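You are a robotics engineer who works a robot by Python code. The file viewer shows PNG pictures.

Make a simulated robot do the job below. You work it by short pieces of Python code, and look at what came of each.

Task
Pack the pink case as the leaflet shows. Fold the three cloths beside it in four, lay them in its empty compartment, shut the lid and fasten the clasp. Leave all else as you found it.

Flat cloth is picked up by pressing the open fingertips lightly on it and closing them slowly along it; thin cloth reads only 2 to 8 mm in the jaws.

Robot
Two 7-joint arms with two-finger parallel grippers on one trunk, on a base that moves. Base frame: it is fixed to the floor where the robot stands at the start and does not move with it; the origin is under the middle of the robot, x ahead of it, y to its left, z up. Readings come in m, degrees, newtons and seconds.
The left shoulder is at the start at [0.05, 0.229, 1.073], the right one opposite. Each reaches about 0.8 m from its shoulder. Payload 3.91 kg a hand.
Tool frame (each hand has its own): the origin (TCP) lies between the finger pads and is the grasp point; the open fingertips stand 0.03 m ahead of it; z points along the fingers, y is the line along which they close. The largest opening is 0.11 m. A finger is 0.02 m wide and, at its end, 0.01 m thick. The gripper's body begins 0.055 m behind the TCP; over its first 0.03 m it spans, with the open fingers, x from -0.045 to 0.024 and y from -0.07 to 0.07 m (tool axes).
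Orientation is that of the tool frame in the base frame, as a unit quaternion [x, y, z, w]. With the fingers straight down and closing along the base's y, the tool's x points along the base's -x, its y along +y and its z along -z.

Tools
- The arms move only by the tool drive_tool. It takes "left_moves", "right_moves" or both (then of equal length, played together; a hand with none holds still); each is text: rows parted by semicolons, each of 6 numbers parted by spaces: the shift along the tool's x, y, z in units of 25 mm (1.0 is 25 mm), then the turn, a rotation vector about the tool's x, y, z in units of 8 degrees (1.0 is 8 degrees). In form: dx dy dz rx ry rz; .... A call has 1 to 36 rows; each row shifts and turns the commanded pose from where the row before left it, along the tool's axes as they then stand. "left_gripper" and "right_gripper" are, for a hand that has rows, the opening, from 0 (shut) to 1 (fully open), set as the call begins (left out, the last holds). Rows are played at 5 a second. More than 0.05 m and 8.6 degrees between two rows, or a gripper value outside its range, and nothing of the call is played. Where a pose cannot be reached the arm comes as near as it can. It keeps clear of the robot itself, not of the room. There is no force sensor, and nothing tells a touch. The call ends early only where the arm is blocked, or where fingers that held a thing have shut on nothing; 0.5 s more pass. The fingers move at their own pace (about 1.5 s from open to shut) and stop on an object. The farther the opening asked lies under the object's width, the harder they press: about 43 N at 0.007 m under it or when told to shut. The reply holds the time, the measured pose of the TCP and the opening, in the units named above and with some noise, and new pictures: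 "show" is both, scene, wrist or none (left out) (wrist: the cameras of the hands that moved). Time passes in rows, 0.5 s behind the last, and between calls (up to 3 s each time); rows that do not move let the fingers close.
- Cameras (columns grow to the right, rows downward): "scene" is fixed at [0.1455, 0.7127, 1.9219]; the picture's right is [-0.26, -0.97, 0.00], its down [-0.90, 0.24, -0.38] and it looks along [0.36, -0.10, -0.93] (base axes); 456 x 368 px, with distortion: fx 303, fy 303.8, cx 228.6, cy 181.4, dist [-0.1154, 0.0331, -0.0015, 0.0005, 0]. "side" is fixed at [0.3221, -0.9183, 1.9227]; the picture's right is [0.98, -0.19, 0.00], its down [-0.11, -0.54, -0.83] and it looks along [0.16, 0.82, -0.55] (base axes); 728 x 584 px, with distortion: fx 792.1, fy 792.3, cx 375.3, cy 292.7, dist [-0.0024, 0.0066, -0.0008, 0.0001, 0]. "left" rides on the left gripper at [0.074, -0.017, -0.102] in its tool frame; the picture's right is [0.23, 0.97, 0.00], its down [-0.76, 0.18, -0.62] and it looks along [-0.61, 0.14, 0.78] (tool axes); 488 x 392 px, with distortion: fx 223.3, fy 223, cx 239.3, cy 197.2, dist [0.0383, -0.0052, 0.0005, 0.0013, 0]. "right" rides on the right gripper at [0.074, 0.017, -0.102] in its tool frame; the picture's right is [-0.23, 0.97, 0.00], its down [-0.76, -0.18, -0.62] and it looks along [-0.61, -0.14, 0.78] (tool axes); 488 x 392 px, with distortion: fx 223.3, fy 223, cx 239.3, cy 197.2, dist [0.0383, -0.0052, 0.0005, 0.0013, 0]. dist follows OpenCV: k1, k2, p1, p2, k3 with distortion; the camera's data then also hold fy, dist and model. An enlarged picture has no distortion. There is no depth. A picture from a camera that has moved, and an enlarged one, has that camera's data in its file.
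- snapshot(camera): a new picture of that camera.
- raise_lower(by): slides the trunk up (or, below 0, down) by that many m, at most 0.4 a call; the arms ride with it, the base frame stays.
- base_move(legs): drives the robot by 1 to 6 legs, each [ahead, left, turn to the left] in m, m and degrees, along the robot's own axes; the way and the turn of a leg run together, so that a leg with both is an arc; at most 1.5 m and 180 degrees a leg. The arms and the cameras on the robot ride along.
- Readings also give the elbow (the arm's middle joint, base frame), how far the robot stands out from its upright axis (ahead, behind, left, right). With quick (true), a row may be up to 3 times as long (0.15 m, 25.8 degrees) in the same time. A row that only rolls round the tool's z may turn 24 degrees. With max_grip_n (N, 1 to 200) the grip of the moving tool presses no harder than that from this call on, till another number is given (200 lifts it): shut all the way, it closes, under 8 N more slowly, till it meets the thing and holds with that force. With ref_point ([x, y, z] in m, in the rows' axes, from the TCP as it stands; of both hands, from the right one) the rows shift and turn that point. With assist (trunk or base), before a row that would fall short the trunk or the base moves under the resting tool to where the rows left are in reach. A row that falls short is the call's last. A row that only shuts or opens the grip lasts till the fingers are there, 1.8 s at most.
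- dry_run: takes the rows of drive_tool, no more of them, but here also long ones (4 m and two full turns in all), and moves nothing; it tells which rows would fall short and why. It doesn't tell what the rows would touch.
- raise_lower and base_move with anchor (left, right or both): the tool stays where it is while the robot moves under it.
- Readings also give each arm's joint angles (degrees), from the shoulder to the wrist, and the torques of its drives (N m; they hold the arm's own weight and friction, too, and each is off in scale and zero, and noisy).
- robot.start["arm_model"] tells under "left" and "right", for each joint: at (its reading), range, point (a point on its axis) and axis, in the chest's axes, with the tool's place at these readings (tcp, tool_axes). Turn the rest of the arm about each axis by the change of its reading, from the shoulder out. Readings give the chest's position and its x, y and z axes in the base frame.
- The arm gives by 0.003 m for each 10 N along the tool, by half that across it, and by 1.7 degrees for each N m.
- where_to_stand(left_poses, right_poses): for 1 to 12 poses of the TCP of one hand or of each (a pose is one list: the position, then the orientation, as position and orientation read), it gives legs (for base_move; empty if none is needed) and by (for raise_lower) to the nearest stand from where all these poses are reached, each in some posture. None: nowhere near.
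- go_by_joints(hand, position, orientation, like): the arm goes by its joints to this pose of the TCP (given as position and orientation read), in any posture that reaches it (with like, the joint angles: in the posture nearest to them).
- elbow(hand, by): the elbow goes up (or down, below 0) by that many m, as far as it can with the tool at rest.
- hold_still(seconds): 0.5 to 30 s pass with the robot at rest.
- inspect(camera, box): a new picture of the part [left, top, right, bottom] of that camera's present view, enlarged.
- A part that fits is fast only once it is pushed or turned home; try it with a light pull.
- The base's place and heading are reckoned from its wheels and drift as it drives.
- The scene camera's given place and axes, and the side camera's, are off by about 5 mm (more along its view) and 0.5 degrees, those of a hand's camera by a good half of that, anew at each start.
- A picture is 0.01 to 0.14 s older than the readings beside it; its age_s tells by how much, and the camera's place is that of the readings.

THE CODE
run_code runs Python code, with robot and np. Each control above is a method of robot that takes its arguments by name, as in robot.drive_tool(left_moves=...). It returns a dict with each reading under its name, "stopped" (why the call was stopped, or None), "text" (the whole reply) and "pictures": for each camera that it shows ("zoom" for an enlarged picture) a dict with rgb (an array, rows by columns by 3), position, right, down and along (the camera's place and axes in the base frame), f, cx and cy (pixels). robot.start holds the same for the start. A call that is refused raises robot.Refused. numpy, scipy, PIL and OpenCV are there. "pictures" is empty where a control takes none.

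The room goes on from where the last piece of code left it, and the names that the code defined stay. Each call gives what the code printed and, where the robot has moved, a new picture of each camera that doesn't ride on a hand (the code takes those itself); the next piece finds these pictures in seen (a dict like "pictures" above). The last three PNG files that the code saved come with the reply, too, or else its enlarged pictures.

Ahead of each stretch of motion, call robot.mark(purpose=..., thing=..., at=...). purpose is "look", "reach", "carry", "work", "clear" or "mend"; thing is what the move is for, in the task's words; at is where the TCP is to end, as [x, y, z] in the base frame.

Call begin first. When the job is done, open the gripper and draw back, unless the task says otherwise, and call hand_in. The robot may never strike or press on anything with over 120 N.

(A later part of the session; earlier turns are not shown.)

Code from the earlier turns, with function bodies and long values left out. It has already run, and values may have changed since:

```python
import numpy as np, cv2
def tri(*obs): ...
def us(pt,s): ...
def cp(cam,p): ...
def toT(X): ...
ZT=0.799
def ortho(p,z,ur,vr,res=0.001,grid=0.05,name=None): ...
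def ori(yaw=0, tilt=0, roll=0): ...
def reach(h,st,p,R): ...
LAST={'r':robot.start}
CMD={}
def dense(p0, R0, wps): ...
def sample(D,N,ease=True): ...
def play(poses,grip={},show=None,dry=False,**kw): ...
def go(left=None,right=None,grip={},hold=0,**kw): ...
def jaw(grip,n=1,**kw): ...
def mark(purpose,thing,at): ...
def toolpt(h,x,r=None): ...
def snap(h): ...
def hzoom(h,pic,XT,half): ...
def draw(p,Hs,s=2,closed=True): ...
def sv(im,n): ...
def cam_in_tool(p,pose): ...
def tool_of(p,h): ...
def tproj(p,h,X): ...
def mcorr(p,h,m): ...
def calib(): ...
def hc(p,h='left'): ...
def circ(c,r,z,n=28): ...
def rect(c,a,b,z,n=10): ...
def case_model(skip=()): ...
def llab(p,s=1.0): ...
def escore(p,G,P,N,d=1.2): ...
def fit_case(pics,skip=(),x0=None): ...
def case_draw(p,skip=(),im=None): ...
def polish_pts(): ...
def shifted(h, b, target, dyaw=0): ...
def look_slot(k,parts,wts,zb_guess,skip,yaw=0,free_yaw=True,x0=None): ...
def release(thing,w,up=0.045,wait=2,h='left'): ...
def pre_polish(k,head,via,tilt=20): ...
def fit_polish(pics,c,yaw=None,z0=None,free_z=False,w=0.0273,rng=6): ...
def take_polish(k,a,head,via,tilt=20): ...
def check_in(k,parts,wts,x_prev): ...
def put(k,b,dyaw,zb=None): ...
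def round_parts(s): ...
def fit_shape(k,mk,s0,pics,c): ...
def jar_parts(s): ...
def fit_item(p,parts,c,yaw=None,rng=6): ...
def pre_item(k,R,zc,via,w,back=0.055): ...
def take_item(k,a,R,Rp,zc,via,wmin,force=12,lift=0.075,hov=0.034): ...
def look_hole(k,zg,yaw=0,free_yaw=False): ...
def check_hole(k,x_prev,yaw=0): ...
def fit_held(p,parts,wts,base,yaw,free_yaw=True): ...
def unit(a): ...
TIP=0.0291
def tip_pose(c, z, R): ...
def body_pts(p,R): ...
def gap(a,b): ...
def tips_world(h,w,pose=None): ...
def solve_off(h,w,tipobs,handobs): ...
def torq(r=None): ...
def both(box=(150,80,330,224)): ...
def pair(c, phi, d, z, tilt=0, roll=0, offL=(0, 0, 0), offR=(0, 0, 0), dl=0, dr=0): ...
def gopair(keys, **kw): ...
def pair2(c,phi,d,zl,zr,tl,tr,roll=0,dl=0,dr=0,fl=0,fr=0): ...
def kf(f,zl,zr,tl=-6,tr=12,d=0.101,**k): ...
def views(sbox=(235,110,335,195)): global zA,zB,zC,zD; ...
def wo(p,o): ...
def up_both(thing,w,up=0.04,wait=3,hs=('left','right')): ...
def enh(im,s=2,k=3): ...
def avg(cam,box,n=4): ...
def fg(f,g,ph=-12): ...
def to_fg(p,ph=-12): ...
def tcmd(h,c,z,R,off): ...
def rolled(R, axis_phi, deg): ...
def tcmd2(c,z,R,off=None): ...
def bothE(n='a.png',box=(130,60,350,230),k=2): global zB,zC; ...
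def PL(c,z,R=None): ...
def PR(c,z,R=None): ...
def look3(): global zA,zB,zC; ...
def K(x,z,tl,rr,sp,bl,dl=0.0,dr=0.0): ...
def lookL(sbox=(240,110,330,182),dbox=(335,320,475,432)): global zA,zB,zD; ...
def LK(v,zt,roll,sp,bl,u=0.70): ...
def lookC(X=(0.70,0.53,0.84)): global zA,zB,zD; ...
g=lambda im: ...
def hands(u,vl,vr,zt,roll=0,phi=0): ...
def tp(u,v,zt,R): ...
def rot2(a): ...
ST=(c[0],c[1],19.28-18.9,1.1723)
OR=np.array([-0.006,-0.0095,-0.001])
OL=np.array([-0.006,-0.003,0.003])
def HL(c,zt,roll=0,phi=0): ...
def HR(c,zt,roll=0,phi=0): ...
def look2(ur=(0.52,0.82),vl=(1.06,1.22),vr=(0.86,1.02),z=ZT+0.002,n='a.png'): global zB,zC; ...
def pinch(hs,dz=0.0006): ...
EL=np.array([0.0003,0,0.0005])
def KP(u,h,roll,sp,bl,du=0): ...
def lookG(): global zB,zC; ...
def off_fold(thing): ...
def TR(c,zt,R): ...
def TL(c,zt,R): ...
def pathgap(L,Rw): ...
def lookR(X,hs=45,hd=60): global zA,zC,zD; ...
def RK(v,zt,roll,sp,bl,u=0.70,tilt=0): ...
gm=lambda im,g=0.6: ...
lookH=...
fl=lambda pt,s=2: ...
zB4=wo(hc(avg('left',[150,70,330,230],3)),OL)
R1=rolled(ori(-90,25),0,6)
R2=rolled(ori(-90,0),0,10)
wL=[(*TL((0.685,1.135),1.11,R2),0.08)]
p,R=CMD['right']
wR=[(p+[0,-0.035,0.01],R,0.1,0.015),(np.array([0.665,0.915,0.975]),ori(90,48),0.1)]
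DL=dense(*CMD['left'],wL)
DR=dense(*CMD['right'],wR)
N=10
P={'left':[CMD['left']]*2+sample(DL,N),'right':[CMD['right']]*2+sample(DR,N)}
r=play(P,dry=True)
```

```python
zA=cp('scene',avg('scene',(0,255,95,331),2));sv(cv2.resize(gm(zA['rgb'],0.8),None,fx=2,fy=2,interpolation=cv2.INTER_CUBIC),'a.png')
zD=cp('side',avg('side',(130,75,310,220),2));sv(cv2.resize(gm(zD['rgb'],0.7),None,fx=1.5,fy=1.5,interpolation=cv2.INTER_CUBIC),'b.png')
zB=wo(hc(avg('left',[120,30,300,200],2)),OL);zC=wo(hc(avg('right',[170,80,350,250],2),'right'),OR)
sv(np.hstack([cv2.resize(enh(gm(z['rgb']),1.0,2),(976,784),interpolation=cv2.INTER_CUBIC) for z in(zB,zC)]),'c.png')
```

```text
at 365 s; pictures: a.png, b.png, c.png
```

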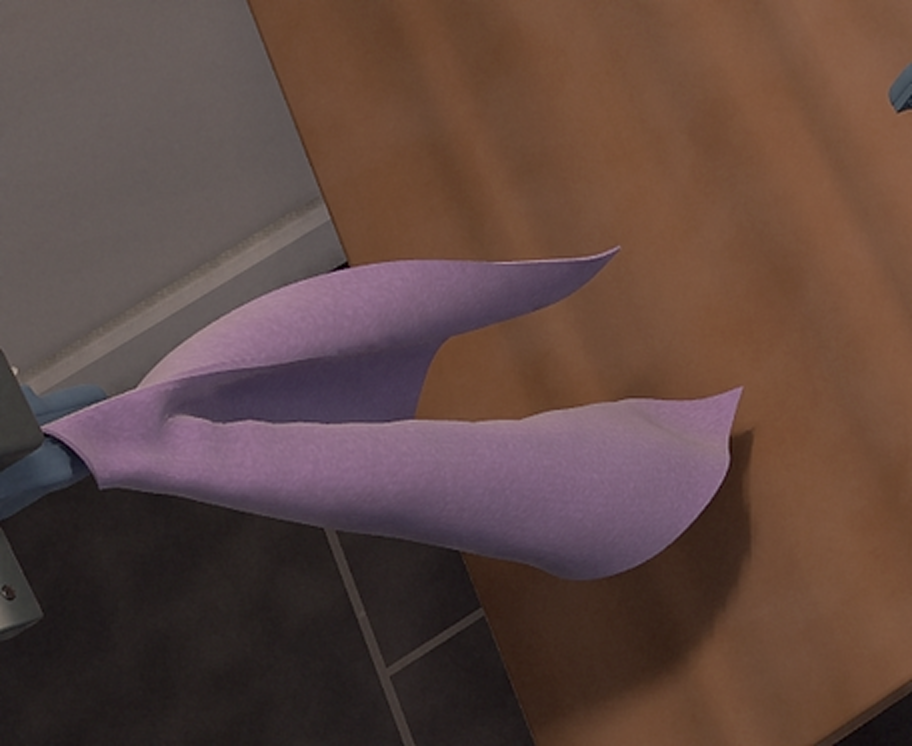

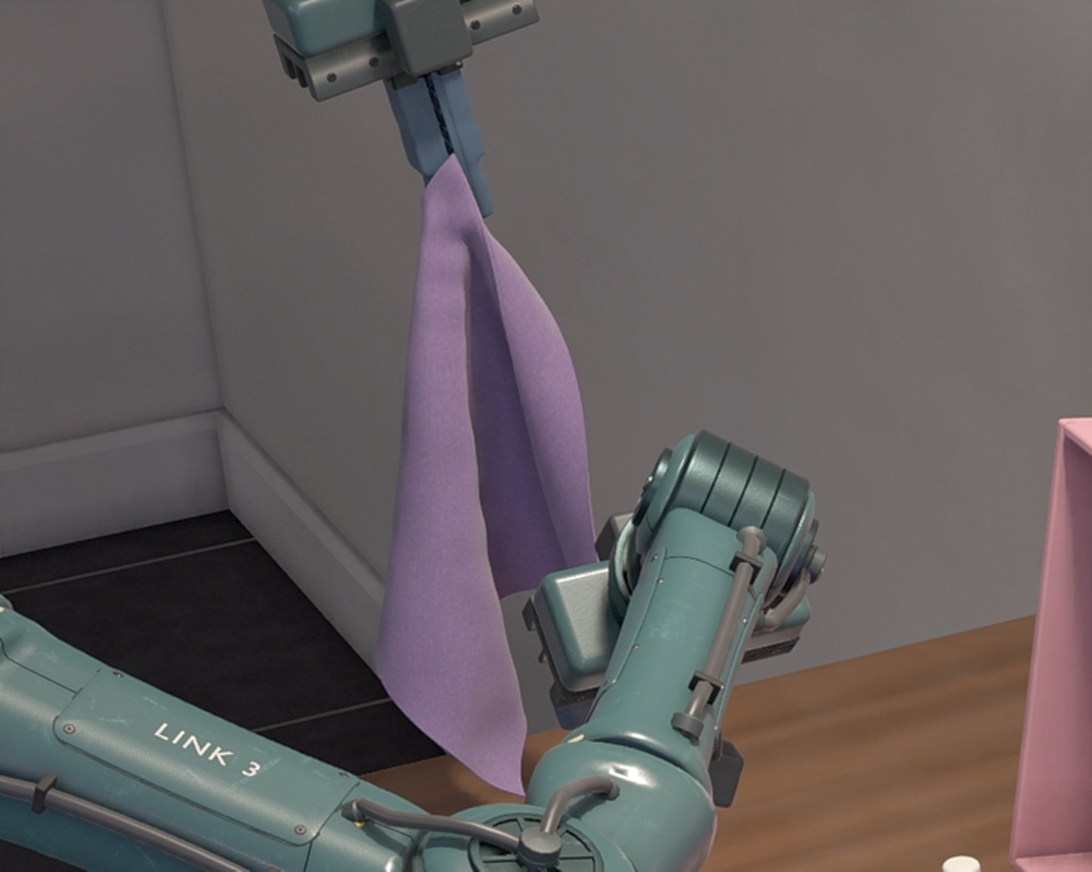

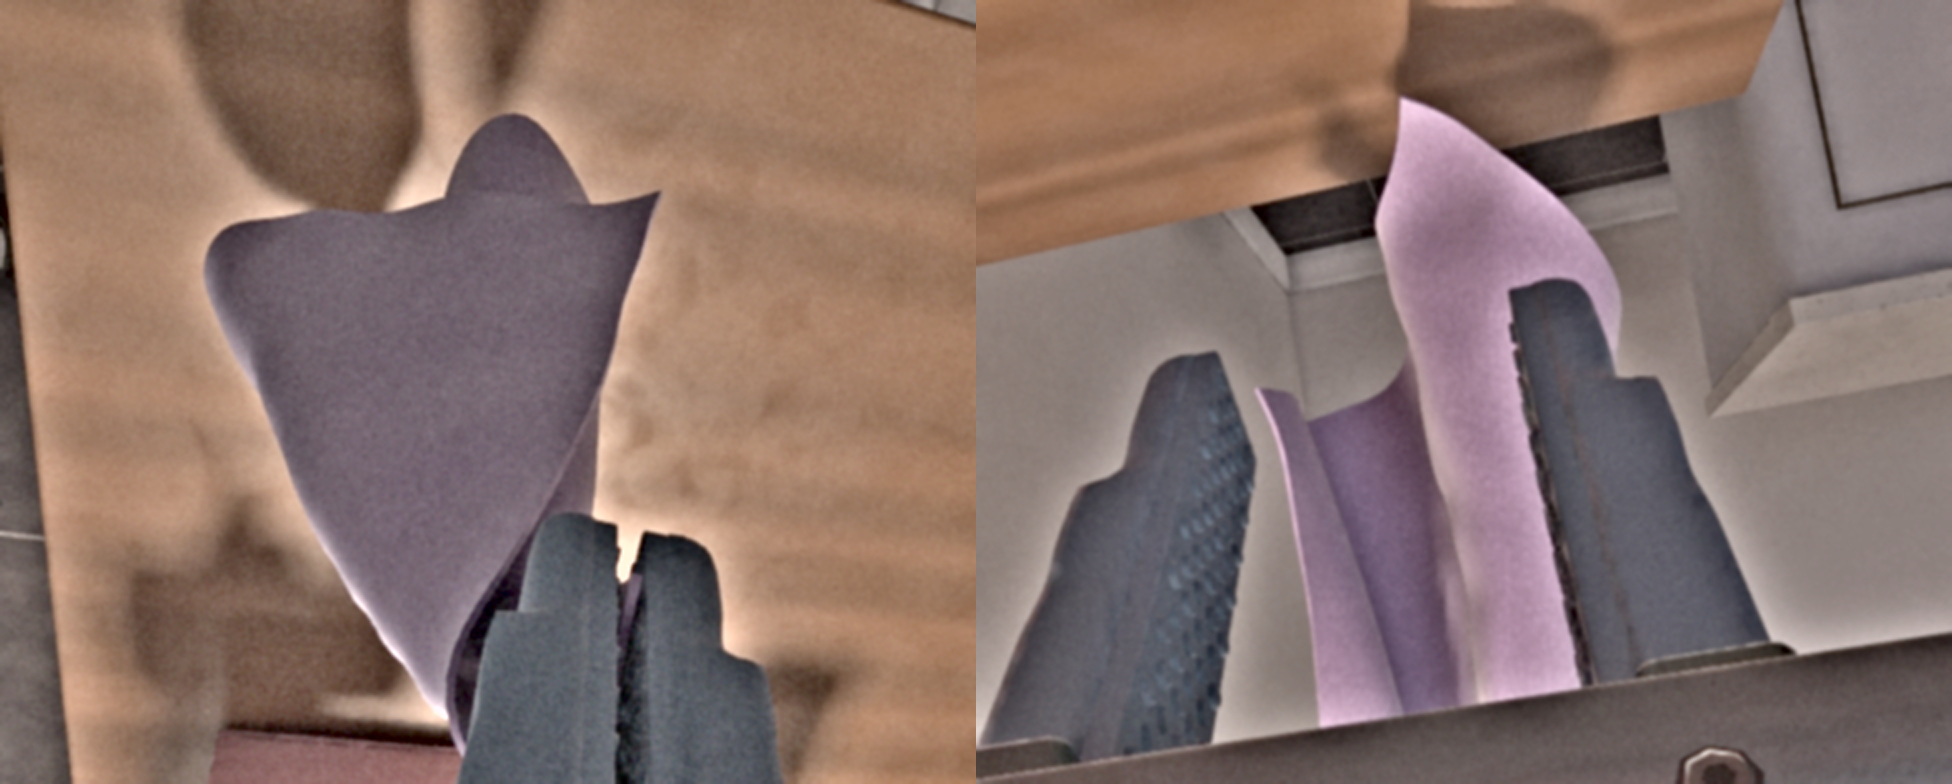

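```python
sz=(976/zC['rgb'].shape[1])
B1,e2=tri((zA,*us((620,247),2)),(zC,*us((280,388),sz)));B1=toT(B1);print(B1,e2)
X,e2=tri((zA,*us((742,387),2)),(zC,*us((424,97),sz)));print(toT(X),e2)
tipL=toolpt('left',[0,0,0.015])+OL;print(tipL,np.linalg.norm(B1-tipL),np.linalg.norm(toT(X)-tipL))
def epi(p,pt,q,pts):
    return min(((lambda X,e:(e[0],toT(X).round(3)))(*tri((p,*pt),(q,*b))) for b in pts),key=lambda t:t[0])
def poly(P,s,n=30): P=np.array(P,float);return [us(P[i]+(P[i+1]-P[i])*t,s) for i in range(len(P)-1) for t in np.linspace(0,1,n)]
for pt in((560,298),(500,320),(450,337)): print('low',epi(zA,us(pt,2),zC,poly([(280,388),(315,393),(333,422),(400,395),(430,355)],sz)))
for pt in((570,261),(500,263),(420,260)): print('up',epi(zA,us(pt,2),zC,poly([(280,388),(310,480),(330,600),(345,725)],sz)))
```

```text
[0.7055 1.0575 0.9214] [0.0001, 0.0001]
[0.6534 1.0694 0.8439] [0.0003, 0.0003]
[0.6832 1.1351 1.1234] 0.21757958926258394 0.28867693319390836
low (0.0, array([0.702, 1.085, 0.918]))
low (0.0, array([0.709, 1.11 , 0.911]))
low (0.0, array([0.716, 1.131, 0.905]))
up (0.0, array([0.704, 1.067, 0.941]))
up (0.0, array([0.704, 1.071, 0.981]))
up (0.0003, array([0.707, 1.077, 1.017]))
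at 365 s; pictures: none, as the robot has not moved
```

```python
RRg=ori(90,75);pg=np.array([0.7035,1.088,0.928])-TIP*RRg[:,2]-OR
w=[(pg+[-0.002,-0.05,0.008],ori(90,72),0.1,0.02),(pg,RRg,0.06)]
print(reach('right',ST,pg,RRg));r=go(right=w,dry=True)
if 'every row' in r['text']:
    mark('mend','purple cloth',pg);r=go(right=w,grip={'right':0.03})
    zC=wo(hc(avg('right',[160,70,340,230],3),'right'),OR);sv(cv2.resize(enh(gm(zC['rgb']),1.0,2),(976,784),interpolation=cv2.INTER_CUBIC),'a.png')
    zA=cp('scene',avg('scene',(20,255,105,323),2));sv(cv2.resize(gm(zA['rgb'],0.8),None,fx=2,fy=2,interpolation=cv2.INTER_CUBIC),'b.png')
```

```text
(np.float64(35.2060469949715), array([ 41.5093,  12.206 , -48.15  ,  78.0068, 100.1325, -52.5913, -65.1611]), array([[ 0.05  , -0.1646,  0.    ],
       [ 0.05  , -0.229 ,  0.    ],
       [ 0.1102, -0.2487, -0.0681],
       [ 0.2629, -0.28  , -0.2204],
       [ 0.3427, -0.223 , -0.2202],
       [ 0.4906, -0.0867, -0.1865],
       [ 0.491 , -0.0336, -0.2008]]))
12 every row is in reach
right p [0.7095 1.0695 0.936 ] err mm [-0.   0.1 -0.5] deg [-0.1 -0.2  0.1] w 0.0297 q [ 48.  17. -60.  78. 112. -45. -68.] elb [0.5  0.67 0.98]
t 368.2 stopped None chest z 1.1728
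at 368 s; pictures: scene, side, a.png, b.png
```

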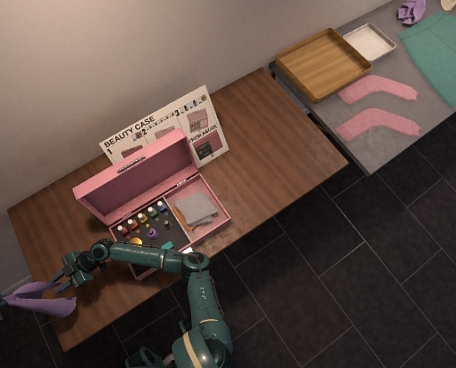

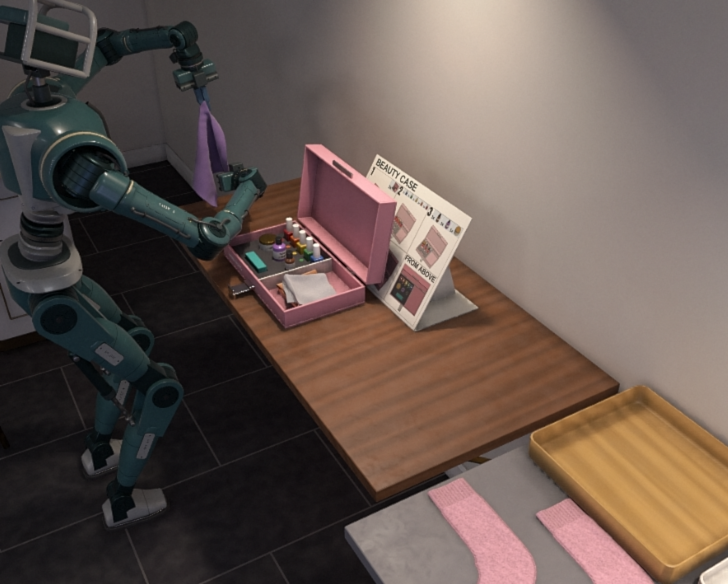

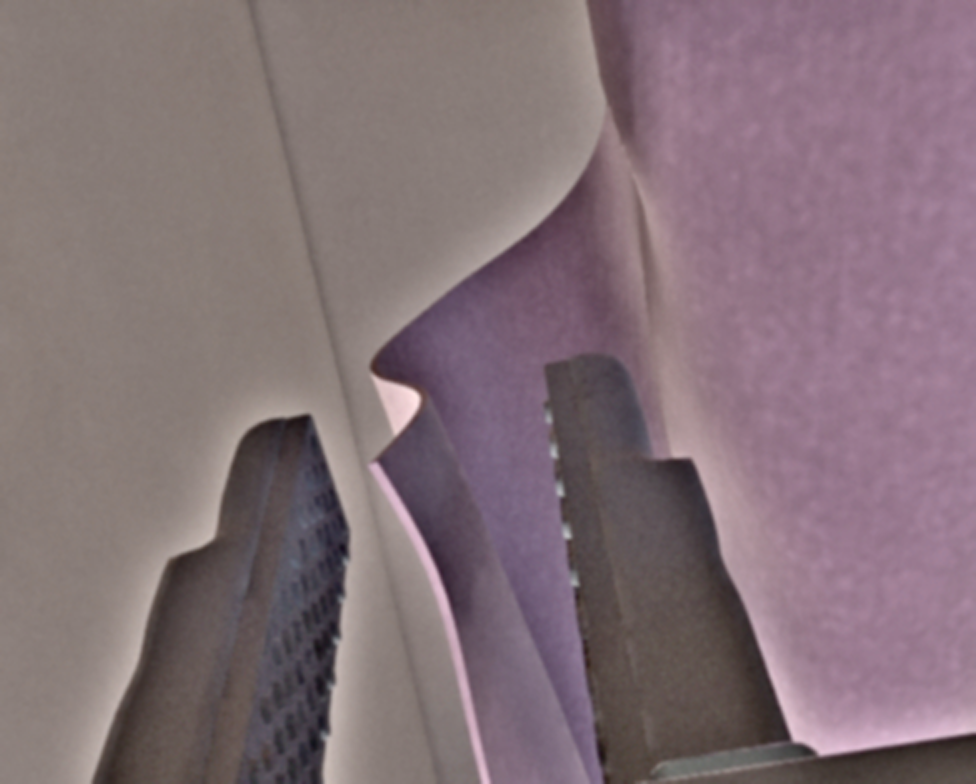

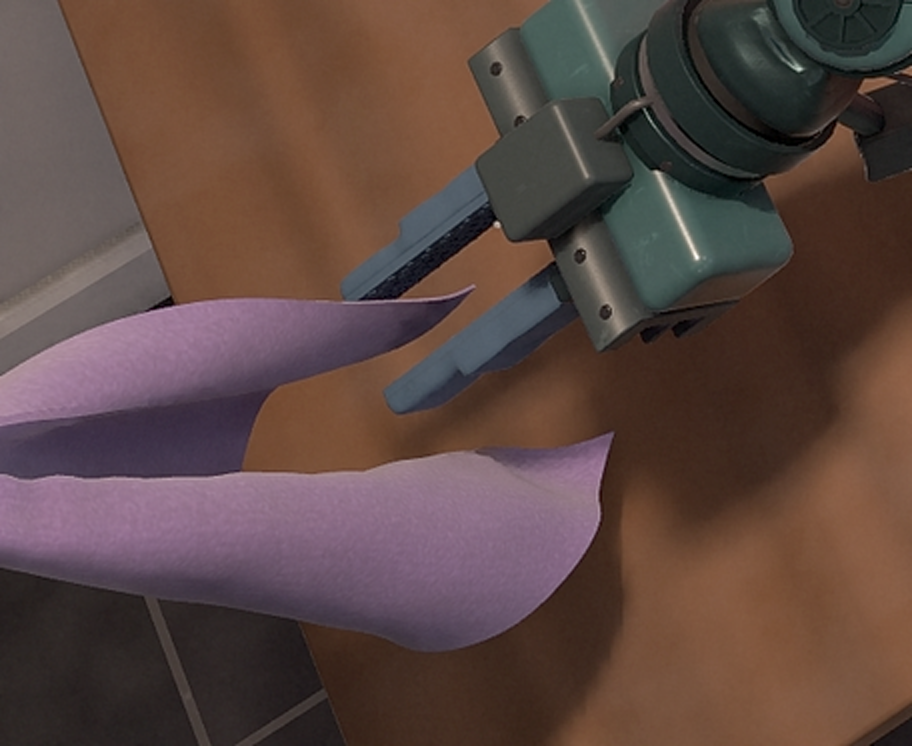

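```python
r=jaw({'right':0},n=4,max_grip_n=25)
gpL=toolpt('left',[0,0,0.015])+OL;gpR=toolpt('right',[0,0,0.015])+OR;print(gpL,gpR,np.linalg.norm(gpL-gpR))
def GL(X,R): return (np.array(X)-0.015*R[:,2]-OL-EL,R)
def GR(X,R): return (np.array(X)-0.015*R[:,2]-OR,R)
keys=[(GL((0.70,1.15,1.10),rolled(ori(-90,8),0,10)),GR((0.703,1.005,0.985),rolled(ori(90,42),0,4)),0.1,0.03),(GL((0.715,1.145,1.06),rolled(ori(-90,15),0,10)),GR((0.715,0.955,1.06),rolled(ori(90,8),0,10)),0.1,0)]
print([round(gap(k[0],k[1]),3) for k in keys]);r=gopair(keys,dry=True)
def lookS(sbox=(0,225,130,329),dbox=(130,70,310,215)):
    global zA,zB,zC,zD
    zA=cp('scene',avg('scene',sbox,1));sv(cv2.resize(gm(zA['rgb'],0.8),None,fx=2,fy=2,interpolation=cv2.INTER_CUBIC),'a.png')
    zD=cp('side',avg('side',dbox,1));sv(cv2.resize(gm(zD['rgb'],0.7),None,fx=1.4,fy=1.4,interpolation=cv2.INTER_CUBIC),'b.png')
    zB=wo(hc(avg('left',[0,0,488,392],1)),OL);zC=wo(hc(avg('right',[0,0,488,392],1),'right'),OR)
    sv(np.hstack([cv2.resize(gm(z['rgb']),None,fx=2,fy=2,interpolation=cv2.INTER_CUBIC)[:560] for z in(zB,zC)]),'c.png')
if 'every row' in r['text'] and LAST['r']['right_grip_width']>0.0006:
    mark('mend','purple cloth',keys[-1][1][0]);r=gopair(keys);lookS()
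```

```text
right p [0.7096 1.0695 0.9361] err mm [ 0.1  0.1 -0.4] deg [-0.1 -0.3  0.1] w 0.0018 q [ 48.  17. -60.  78. 112. -45. -68.] elb [0.5  0.67 0.98]
t 370.4 stopped None chest z 1.1728
[0.6831 1.1351 1.1237] [0.7036 1.0745 0.9312] 0.20287661837837437
[np.float64(0.152), np.float64(0.123)]
11 every row is in reach
left p [0.7189 1.1523 1.071 ] err mm [0.7 0.4 0.2] deg [ 0.4 -0.3  0. ] w 0.0018 q [ 98.  48. -86.  99.  98. -81. -40.] elb [0.48 1.42 1.2 ]
right p [0.7181 0.9624 1.0753] err mm [-0.3 -0.  -0.3] deg [-0.1  0.2 -0. ] w 0.0018 q [ 97.  18. -83.  88.  90. -88. -21.] elb [0.57 0.66 1.21]
t 373.1 stopped None chest z 1.172
at 374 s; pictures: scene, side, a.png, b.png, c.png
```

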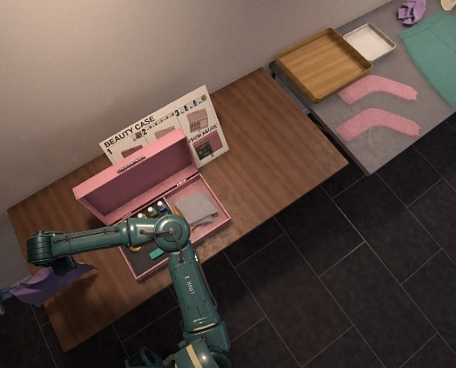

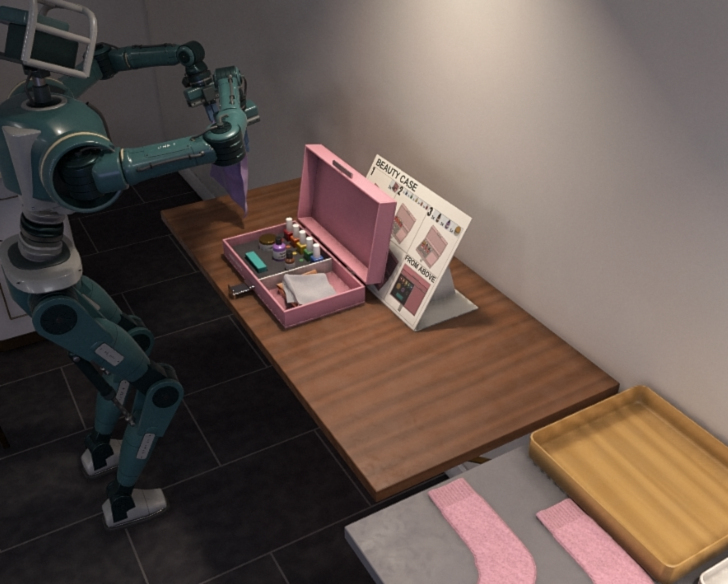

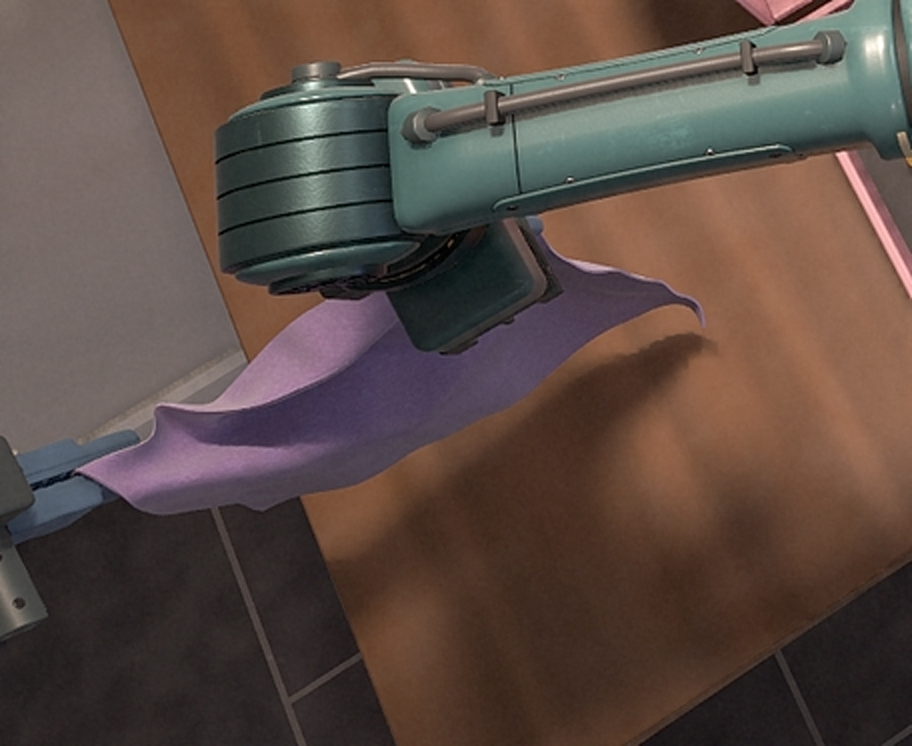

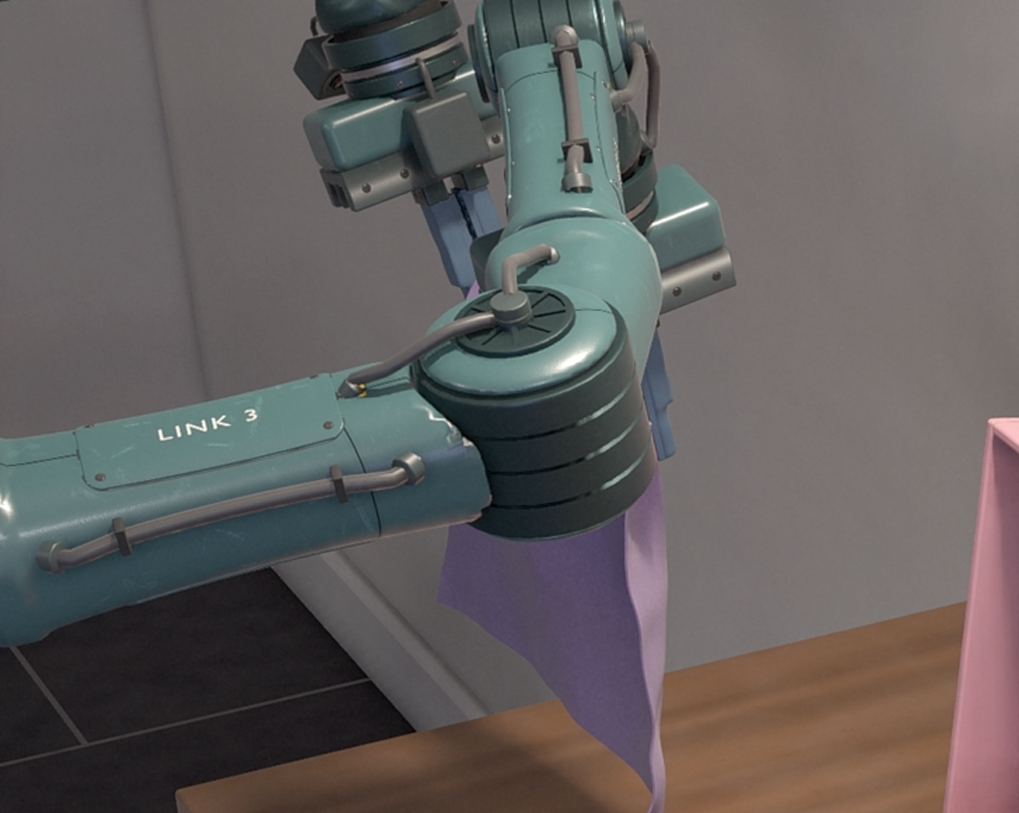

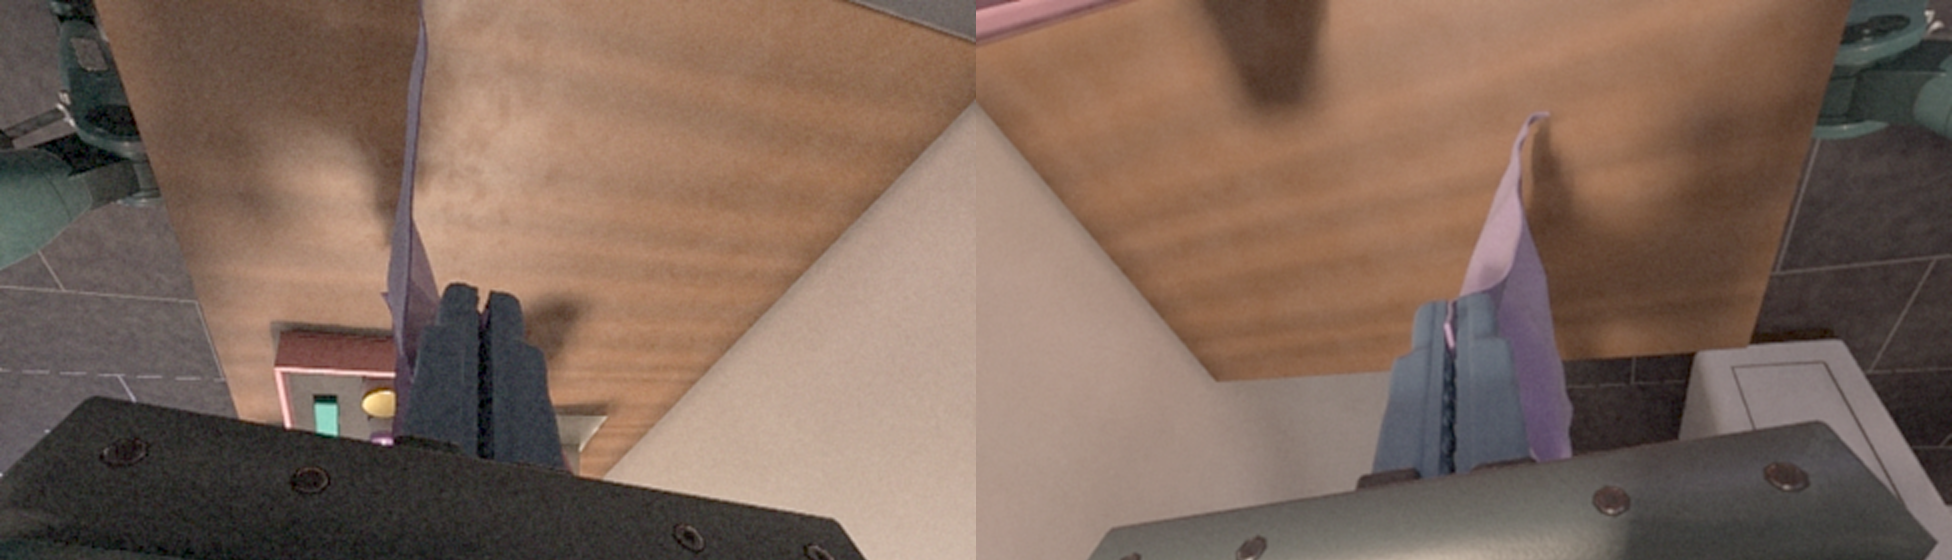

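```python
zA=cp('scene',avg('scene',(0,225,130,329),1));zD=cp('side',avg('side',(170,110,300,240),1));zC=wo(hc(avg('right',[0,0,488,392],1),'right'),OR)
zB=wo(hc(avg('left',[150,90,330,234],3)),OL)
sv(np.hstack([cv2.resize(gm(zA['rgb'],0.8),None,fx=2,fy=2,interpolation=cv2.INTER_CUBIC),cv2.resize(gm(zD['rgb'],0.7),(930,746),interpolation=cv2.INTER_CUBIC)]),'a.png')
z_=cp('scene',avg('scene',(0,280,45,316),4));sv(cv2.resize(enh(gm(z_['rgb'],0.8),1,2),None,fx=1.5,fy=1.5,interpolation=cv2.INTER_CUBIC),'b.png')
print(zD['rgb'].shape)
for u,z,rl in((0.55,1.03,0),(0.55,1.03,8),(0.57,1.03,0),(0.785,0.83,0),(0.785,0.83,8),(0.77,0.83,-8)):
    for tl in(8,20):
        a=GL((u,1.16,z),rolled(ori(-90,tl+7),0,rl));b=GR((u,0.96,z),rolled(ori(90,tl),0,rl))
        ma,qa,_=reach('left',ST,*a);mb,qb,_=reach('right',ST,*b);print(u,z,rl,tl,round(ma),qa.round(0),round(mb),qb.round(0))
```

```text
(581, 728, 3)
0.55 1.03 0 8 14 [ 81.  65. -69. 130. 102. -89. -25.] 9 [  77.   17.  -65.  117.   87. -106.    6.]
0.55 1.03 0 20 15 [ 75.  72. -65. 129. 108. -78. -34.] 18 [ 71.  24. -60. 122.  85. -97.   2.]
0.55 1.03 8 8 8 [ 83.  68. -70. 136.  96. -84. -24.] 9 [  78.   18.  -66.  122.   80. -106.    8.]
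0.55 1.03 8 20 9 [ 76.  76. -67. 135. 103. -72. -35.] 17 [ 72.  25. -62. 127.  78. -97.   4.]
0.57 1.03 0 8 18 [ 82.  63. -69. 126. 101. -90. -27.] 9 [  77.   18.  -65.  113.   86. -106.    2.]
0.57 1.03 0 20 19 [ 75.  69. -65. 125. 107. -79. -35.] 18 [ 72.  24. -60. 118.  85. -97.  -1.]
0.785 0.83 0 8 41 [ 69.  31. -80.  62.  88. -74. -63.] 25 [ 68.   2. -72.  47.  68. -81. -48.]
0.785 0.83 0 20 44 [ 65.  34. -74.  59.  98. -71. -73.] 31 [ 64.   8. -67.  52.  73. -76. -52.]
0.785 0.83 8 8 50 [ 69.  36. -82.  71.  84. -65. -59.] 30 [ 66.   7. -73.  59.  62. -77. -41.]
0.785 0.83 8 20 53 [ 64.  38. -76.  68.  95. -62. -71.] 35 [ 62.  12. -68.  63.  67. -70. -47.]
0.77 0.83 -8 8 34 [ 69.  29. -79.  56.  92. -81. -65.] 22 [ 69.  -1. -71.  39.  73. -87. -52.]
0.77 0.83 -8 20 36 [ 66.  31. -74.  54. 100. -79. -72.] 28 [ 65.   5. -66.  47.  78. -82. -54.]
at 375 s; pictures: a.png, b.png
```

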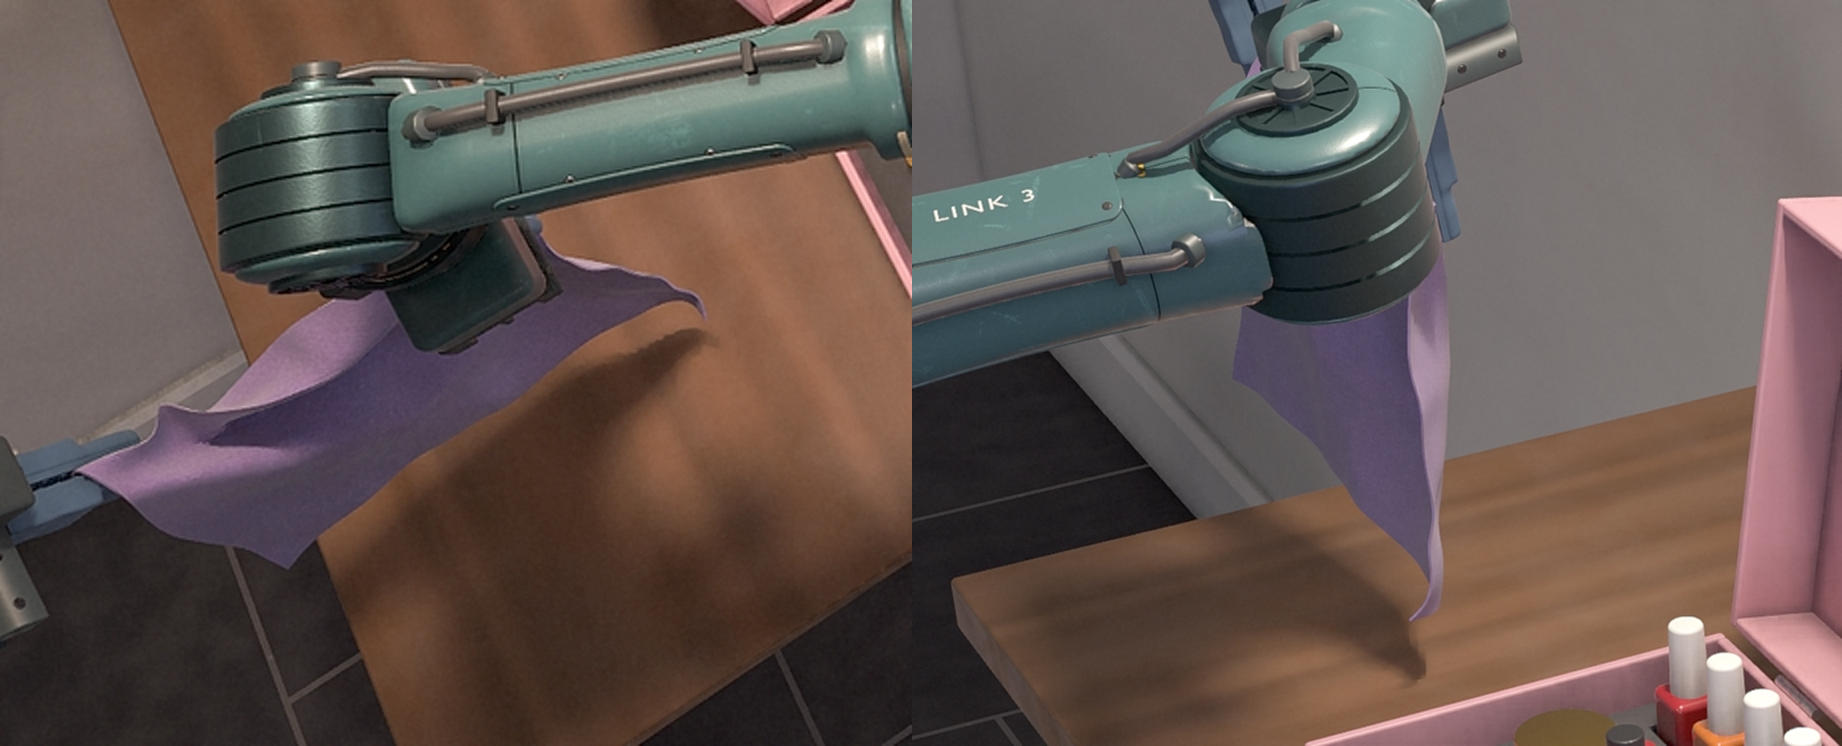

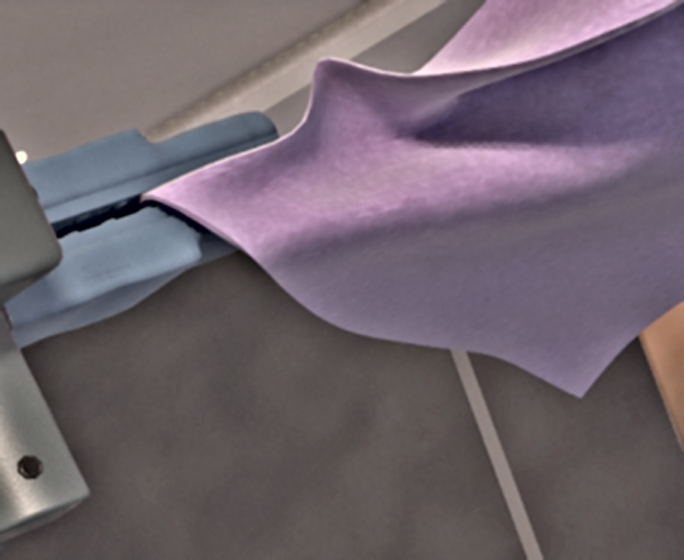

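```python
s_=930/728
for a,b in(((705,318),(499,621)),((290,568),(321,380))):
    X,e2=tri((zA,*us(a,2)),(zD,*us(b,s_)));print(toT(X).round(3),e2)
print(toolpt('left',[0,0,0.015])+OL,toolpt('right',[0,0,0.015])+OR)
```

```text
[0.69  0.966 0.84 ] [0.0008, 0.0008]
[0.68  1.181 0.887] [0.0004, 0.0004]
[0.7155 1.1455 1.0597] [0.7147 0.9549 1.0597]
at 375 s; pictures: none, as the robot has not moved
```

```python
def KS(uL,zL,uR,zR,rl,sp,bl,tl=20,tr=12):
    return (GL((uL,1.147,zL),rolled(ori(-90,tl),0,rl)),GR((uR,0.953,zR),rolled(ori(90,tr),0,rl)),sp,bl)
keys=[KS(0.565,1.015,0.56,1.052,4,0.085,0.006,20,16),KS(0.567,0.992,0.562,1.03,2,0.04,0.008,20,16),KS(0.60,0.966,0.60,1.003,0,0.08,0.02),KS(0.68,0.887,0.70,0.91,-3,0.1,0.03,20,8),KS(0.735,0.846,0.765,0.845,-5,0.08,0.012,20,5),KS(0.755,0.838,0.79,0.826,-5,0.05,0,20,5)]
print([round(gap(k[0],k[1]),3) for k in keys],reach('right',ST,*keys[-1][1])[:2]);r=gopair(keys,dry=True)
if 'every row' in r['text']:
    mark('mend','purple cloth',keys[-1][1][0]);r=gopair(keys);lookS((15,215,145,345),(150,130,310,260))
```

```text
[np.float64(0.151), np.float64(0.151), np.float64(0.145), np.float64(0.136), np.float64(0.131), np.float64(0.131)] (np.float64(18.09587781009185), array([ 70.3355,  -4.9041, -71.7818,  31.4793,  70.079 , -84.4259, -55.3256]))
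32 every row is in reach
left p [0.763  1.1565 0.8486] err mm [1.1 1.4 0.1] deg [ 0.1 -0.2 -0.1] w 0.0018 q [ 75.  35. -92.  66. 103. -70. -63.] elb [0.52 1.36 1.1 ]
right p [0.7964 0.9599 0.8409] err mm [-0.9 -1.3 -1. ] deg [-0.3 -0.1 -0.2] w 0.0018 q [ 75.  -4. -90.  32.  88. -79. -54.] elb [0.57 0.78 1.1 ]
t 381.9 stopped None chest z 1.1732
at 382 s; pictures: scene, side, a.png, b.png, c.png
```

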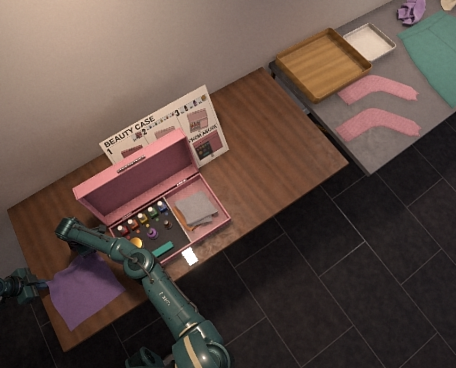

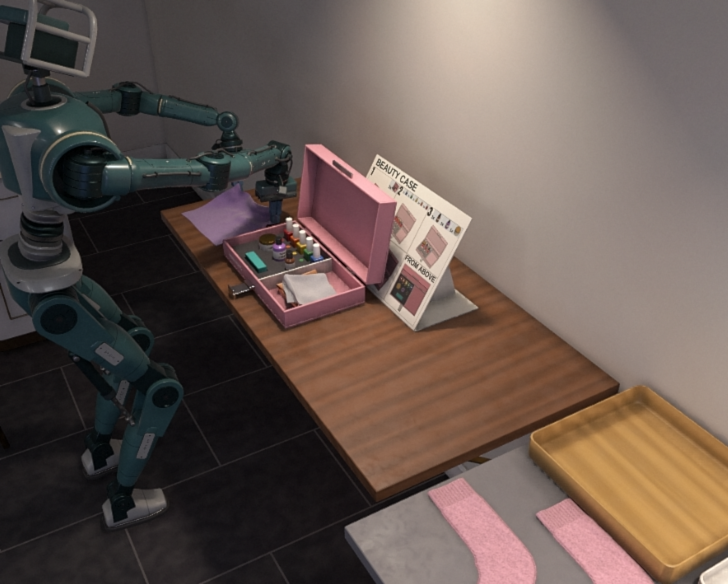

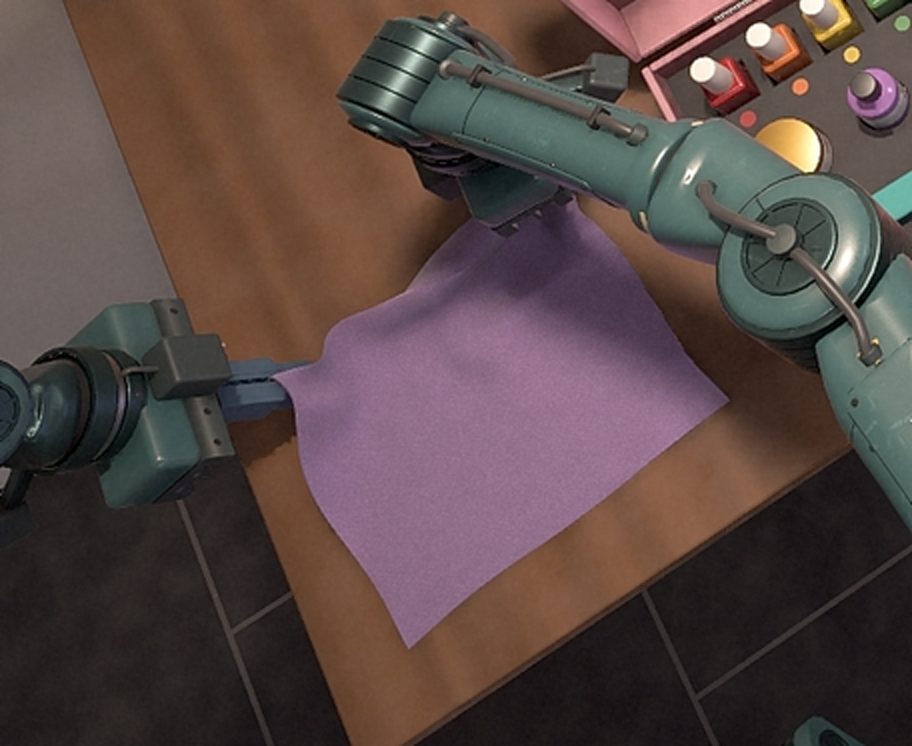

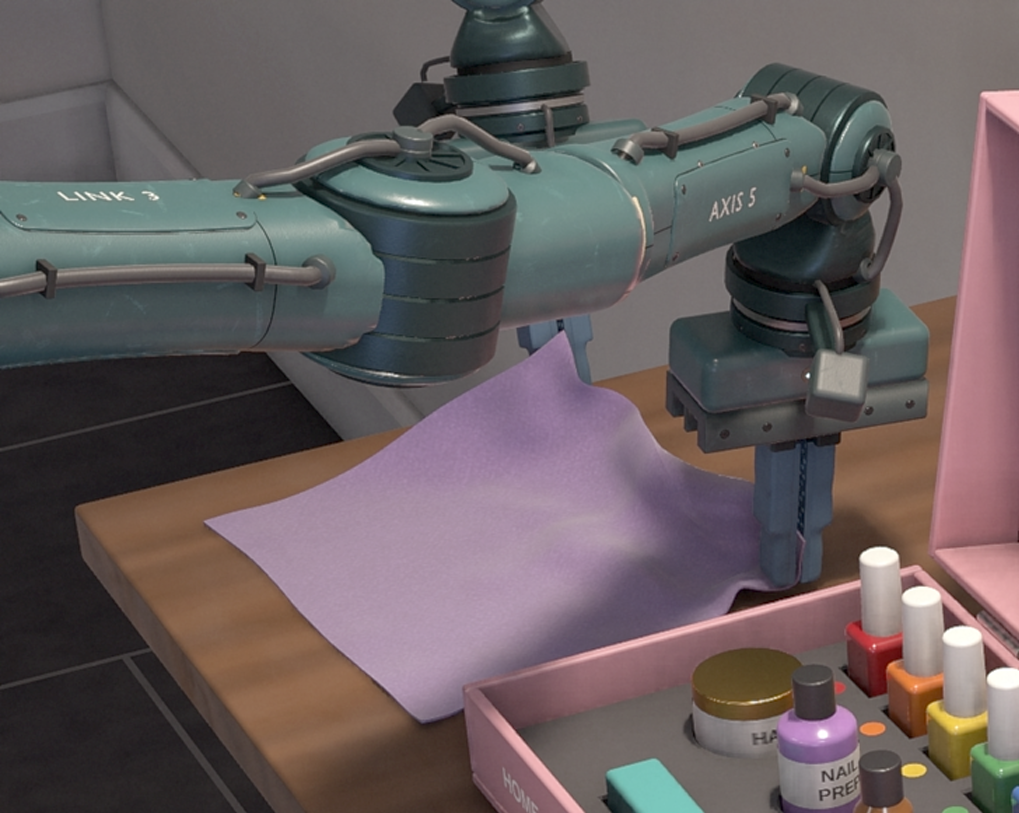

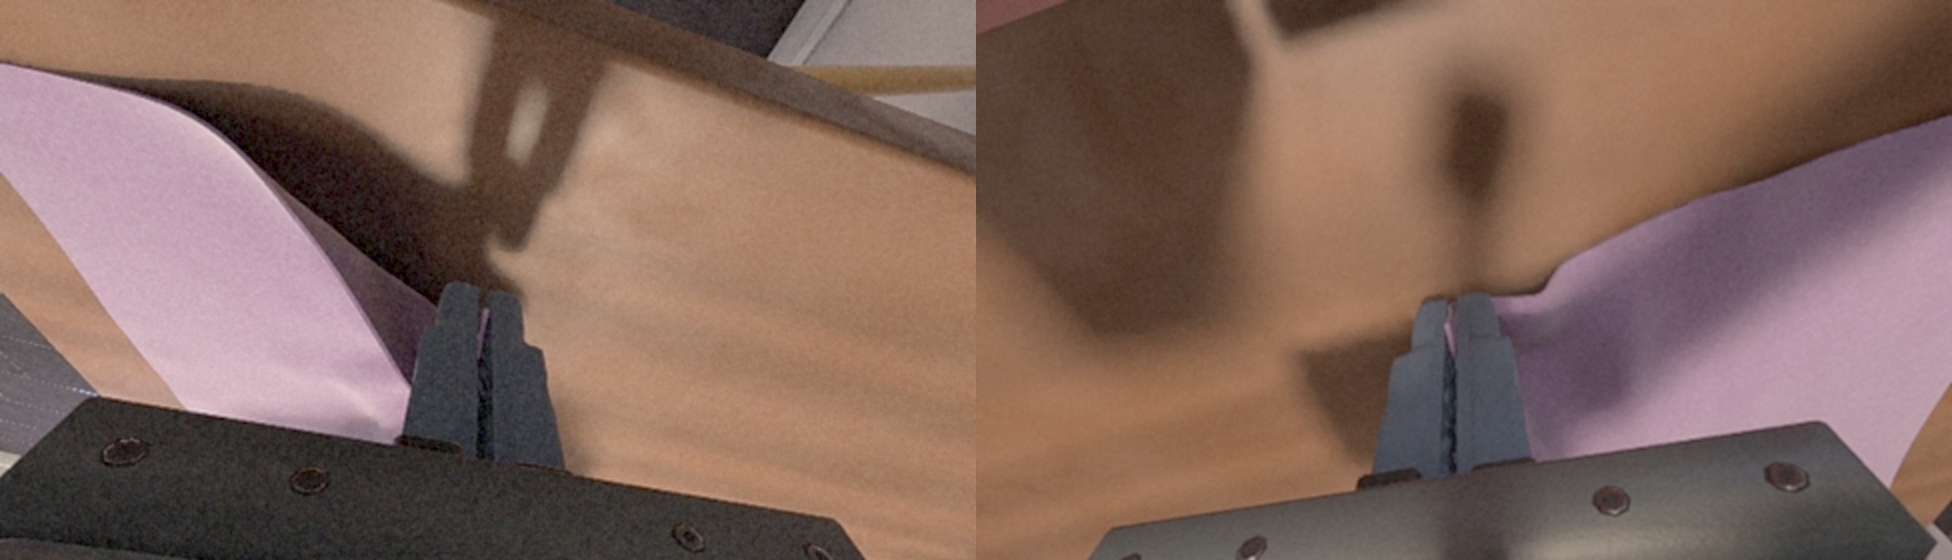

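```python
pl,Rl=CMD['left'];pr,Rr=CMD['right']
PLs=[(pl+d,Rl) for d in np.array([[0.006,0,0],[0.018,0.002,0.001],[0.032,0.01,0.004],[0.042,0.024,0.012],[0.042,0.034,0.028],[0.036,0.036,0.045]])]
PRs=[(pr+d,Rr) for d in np.array([[0,0,0],[0,0,0.002],[0.002,0,0.014],[0.002,0,0.03],[-0.004,0,0.046],[-0.01,0,0.056]])]
r=play({'left':PLs,'right':PRs},dry=True)
mark('clear','purple cloth',PLs[-1][0]);r=play({'left':PLs,'right':PRs},{'left':0.044,'right':0.02})
zA=cp('scene',avg('scene',(20,225,145,340),3));sv(ortho(zA,ZT+0.002,(0.52,0.88),(0.88,1.22),0.0004,0.02),'a.png')
zB=wo(hc(avg('left',[0,0,488,392],2)),OL);zC=wo(hc(avg('right',[0,0,488,392],2),'right'),OR)
sv(np.hstack([cv2.resize(gm(z['rgb']),None,fx=2,fy=2,interpolation=cv2.INTER_CUBIC)[:560] for z in(zB,zC)]),'b.png')
zD=cp('side',avg('side',(175,160,305,264),2));sv(cv2.resize(gm(zD['rgb'],0.7),None,fx=1.4,fy=1.4,interpolation=cv2.INTER_CUBIC),'c.png')
```

```text
6 every row is in reach
left p [0.7989 1.1926 0.8946] err mm [1.  1.5 1.1] deg [ 0.2 -0.2  0. ] w 0.0435 q [ 79.  33. -88.  55. 105. -78. -70.] elb [0.53 1.35 1.12]
right p [0.7875 0.9607 0.8975] err mm [ 0.2 -0.5 -0.4] deg [-0.3 -0.1 -0.2] w 0.02 q [ 80.   2. -88.  46.  88. -85. -46.] elb [0.58 0.75 1.12]
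t 383.6 stopped None chest z 1.1731
at 384 s; pictures: scene, side, a.png, b.png, c.png
```

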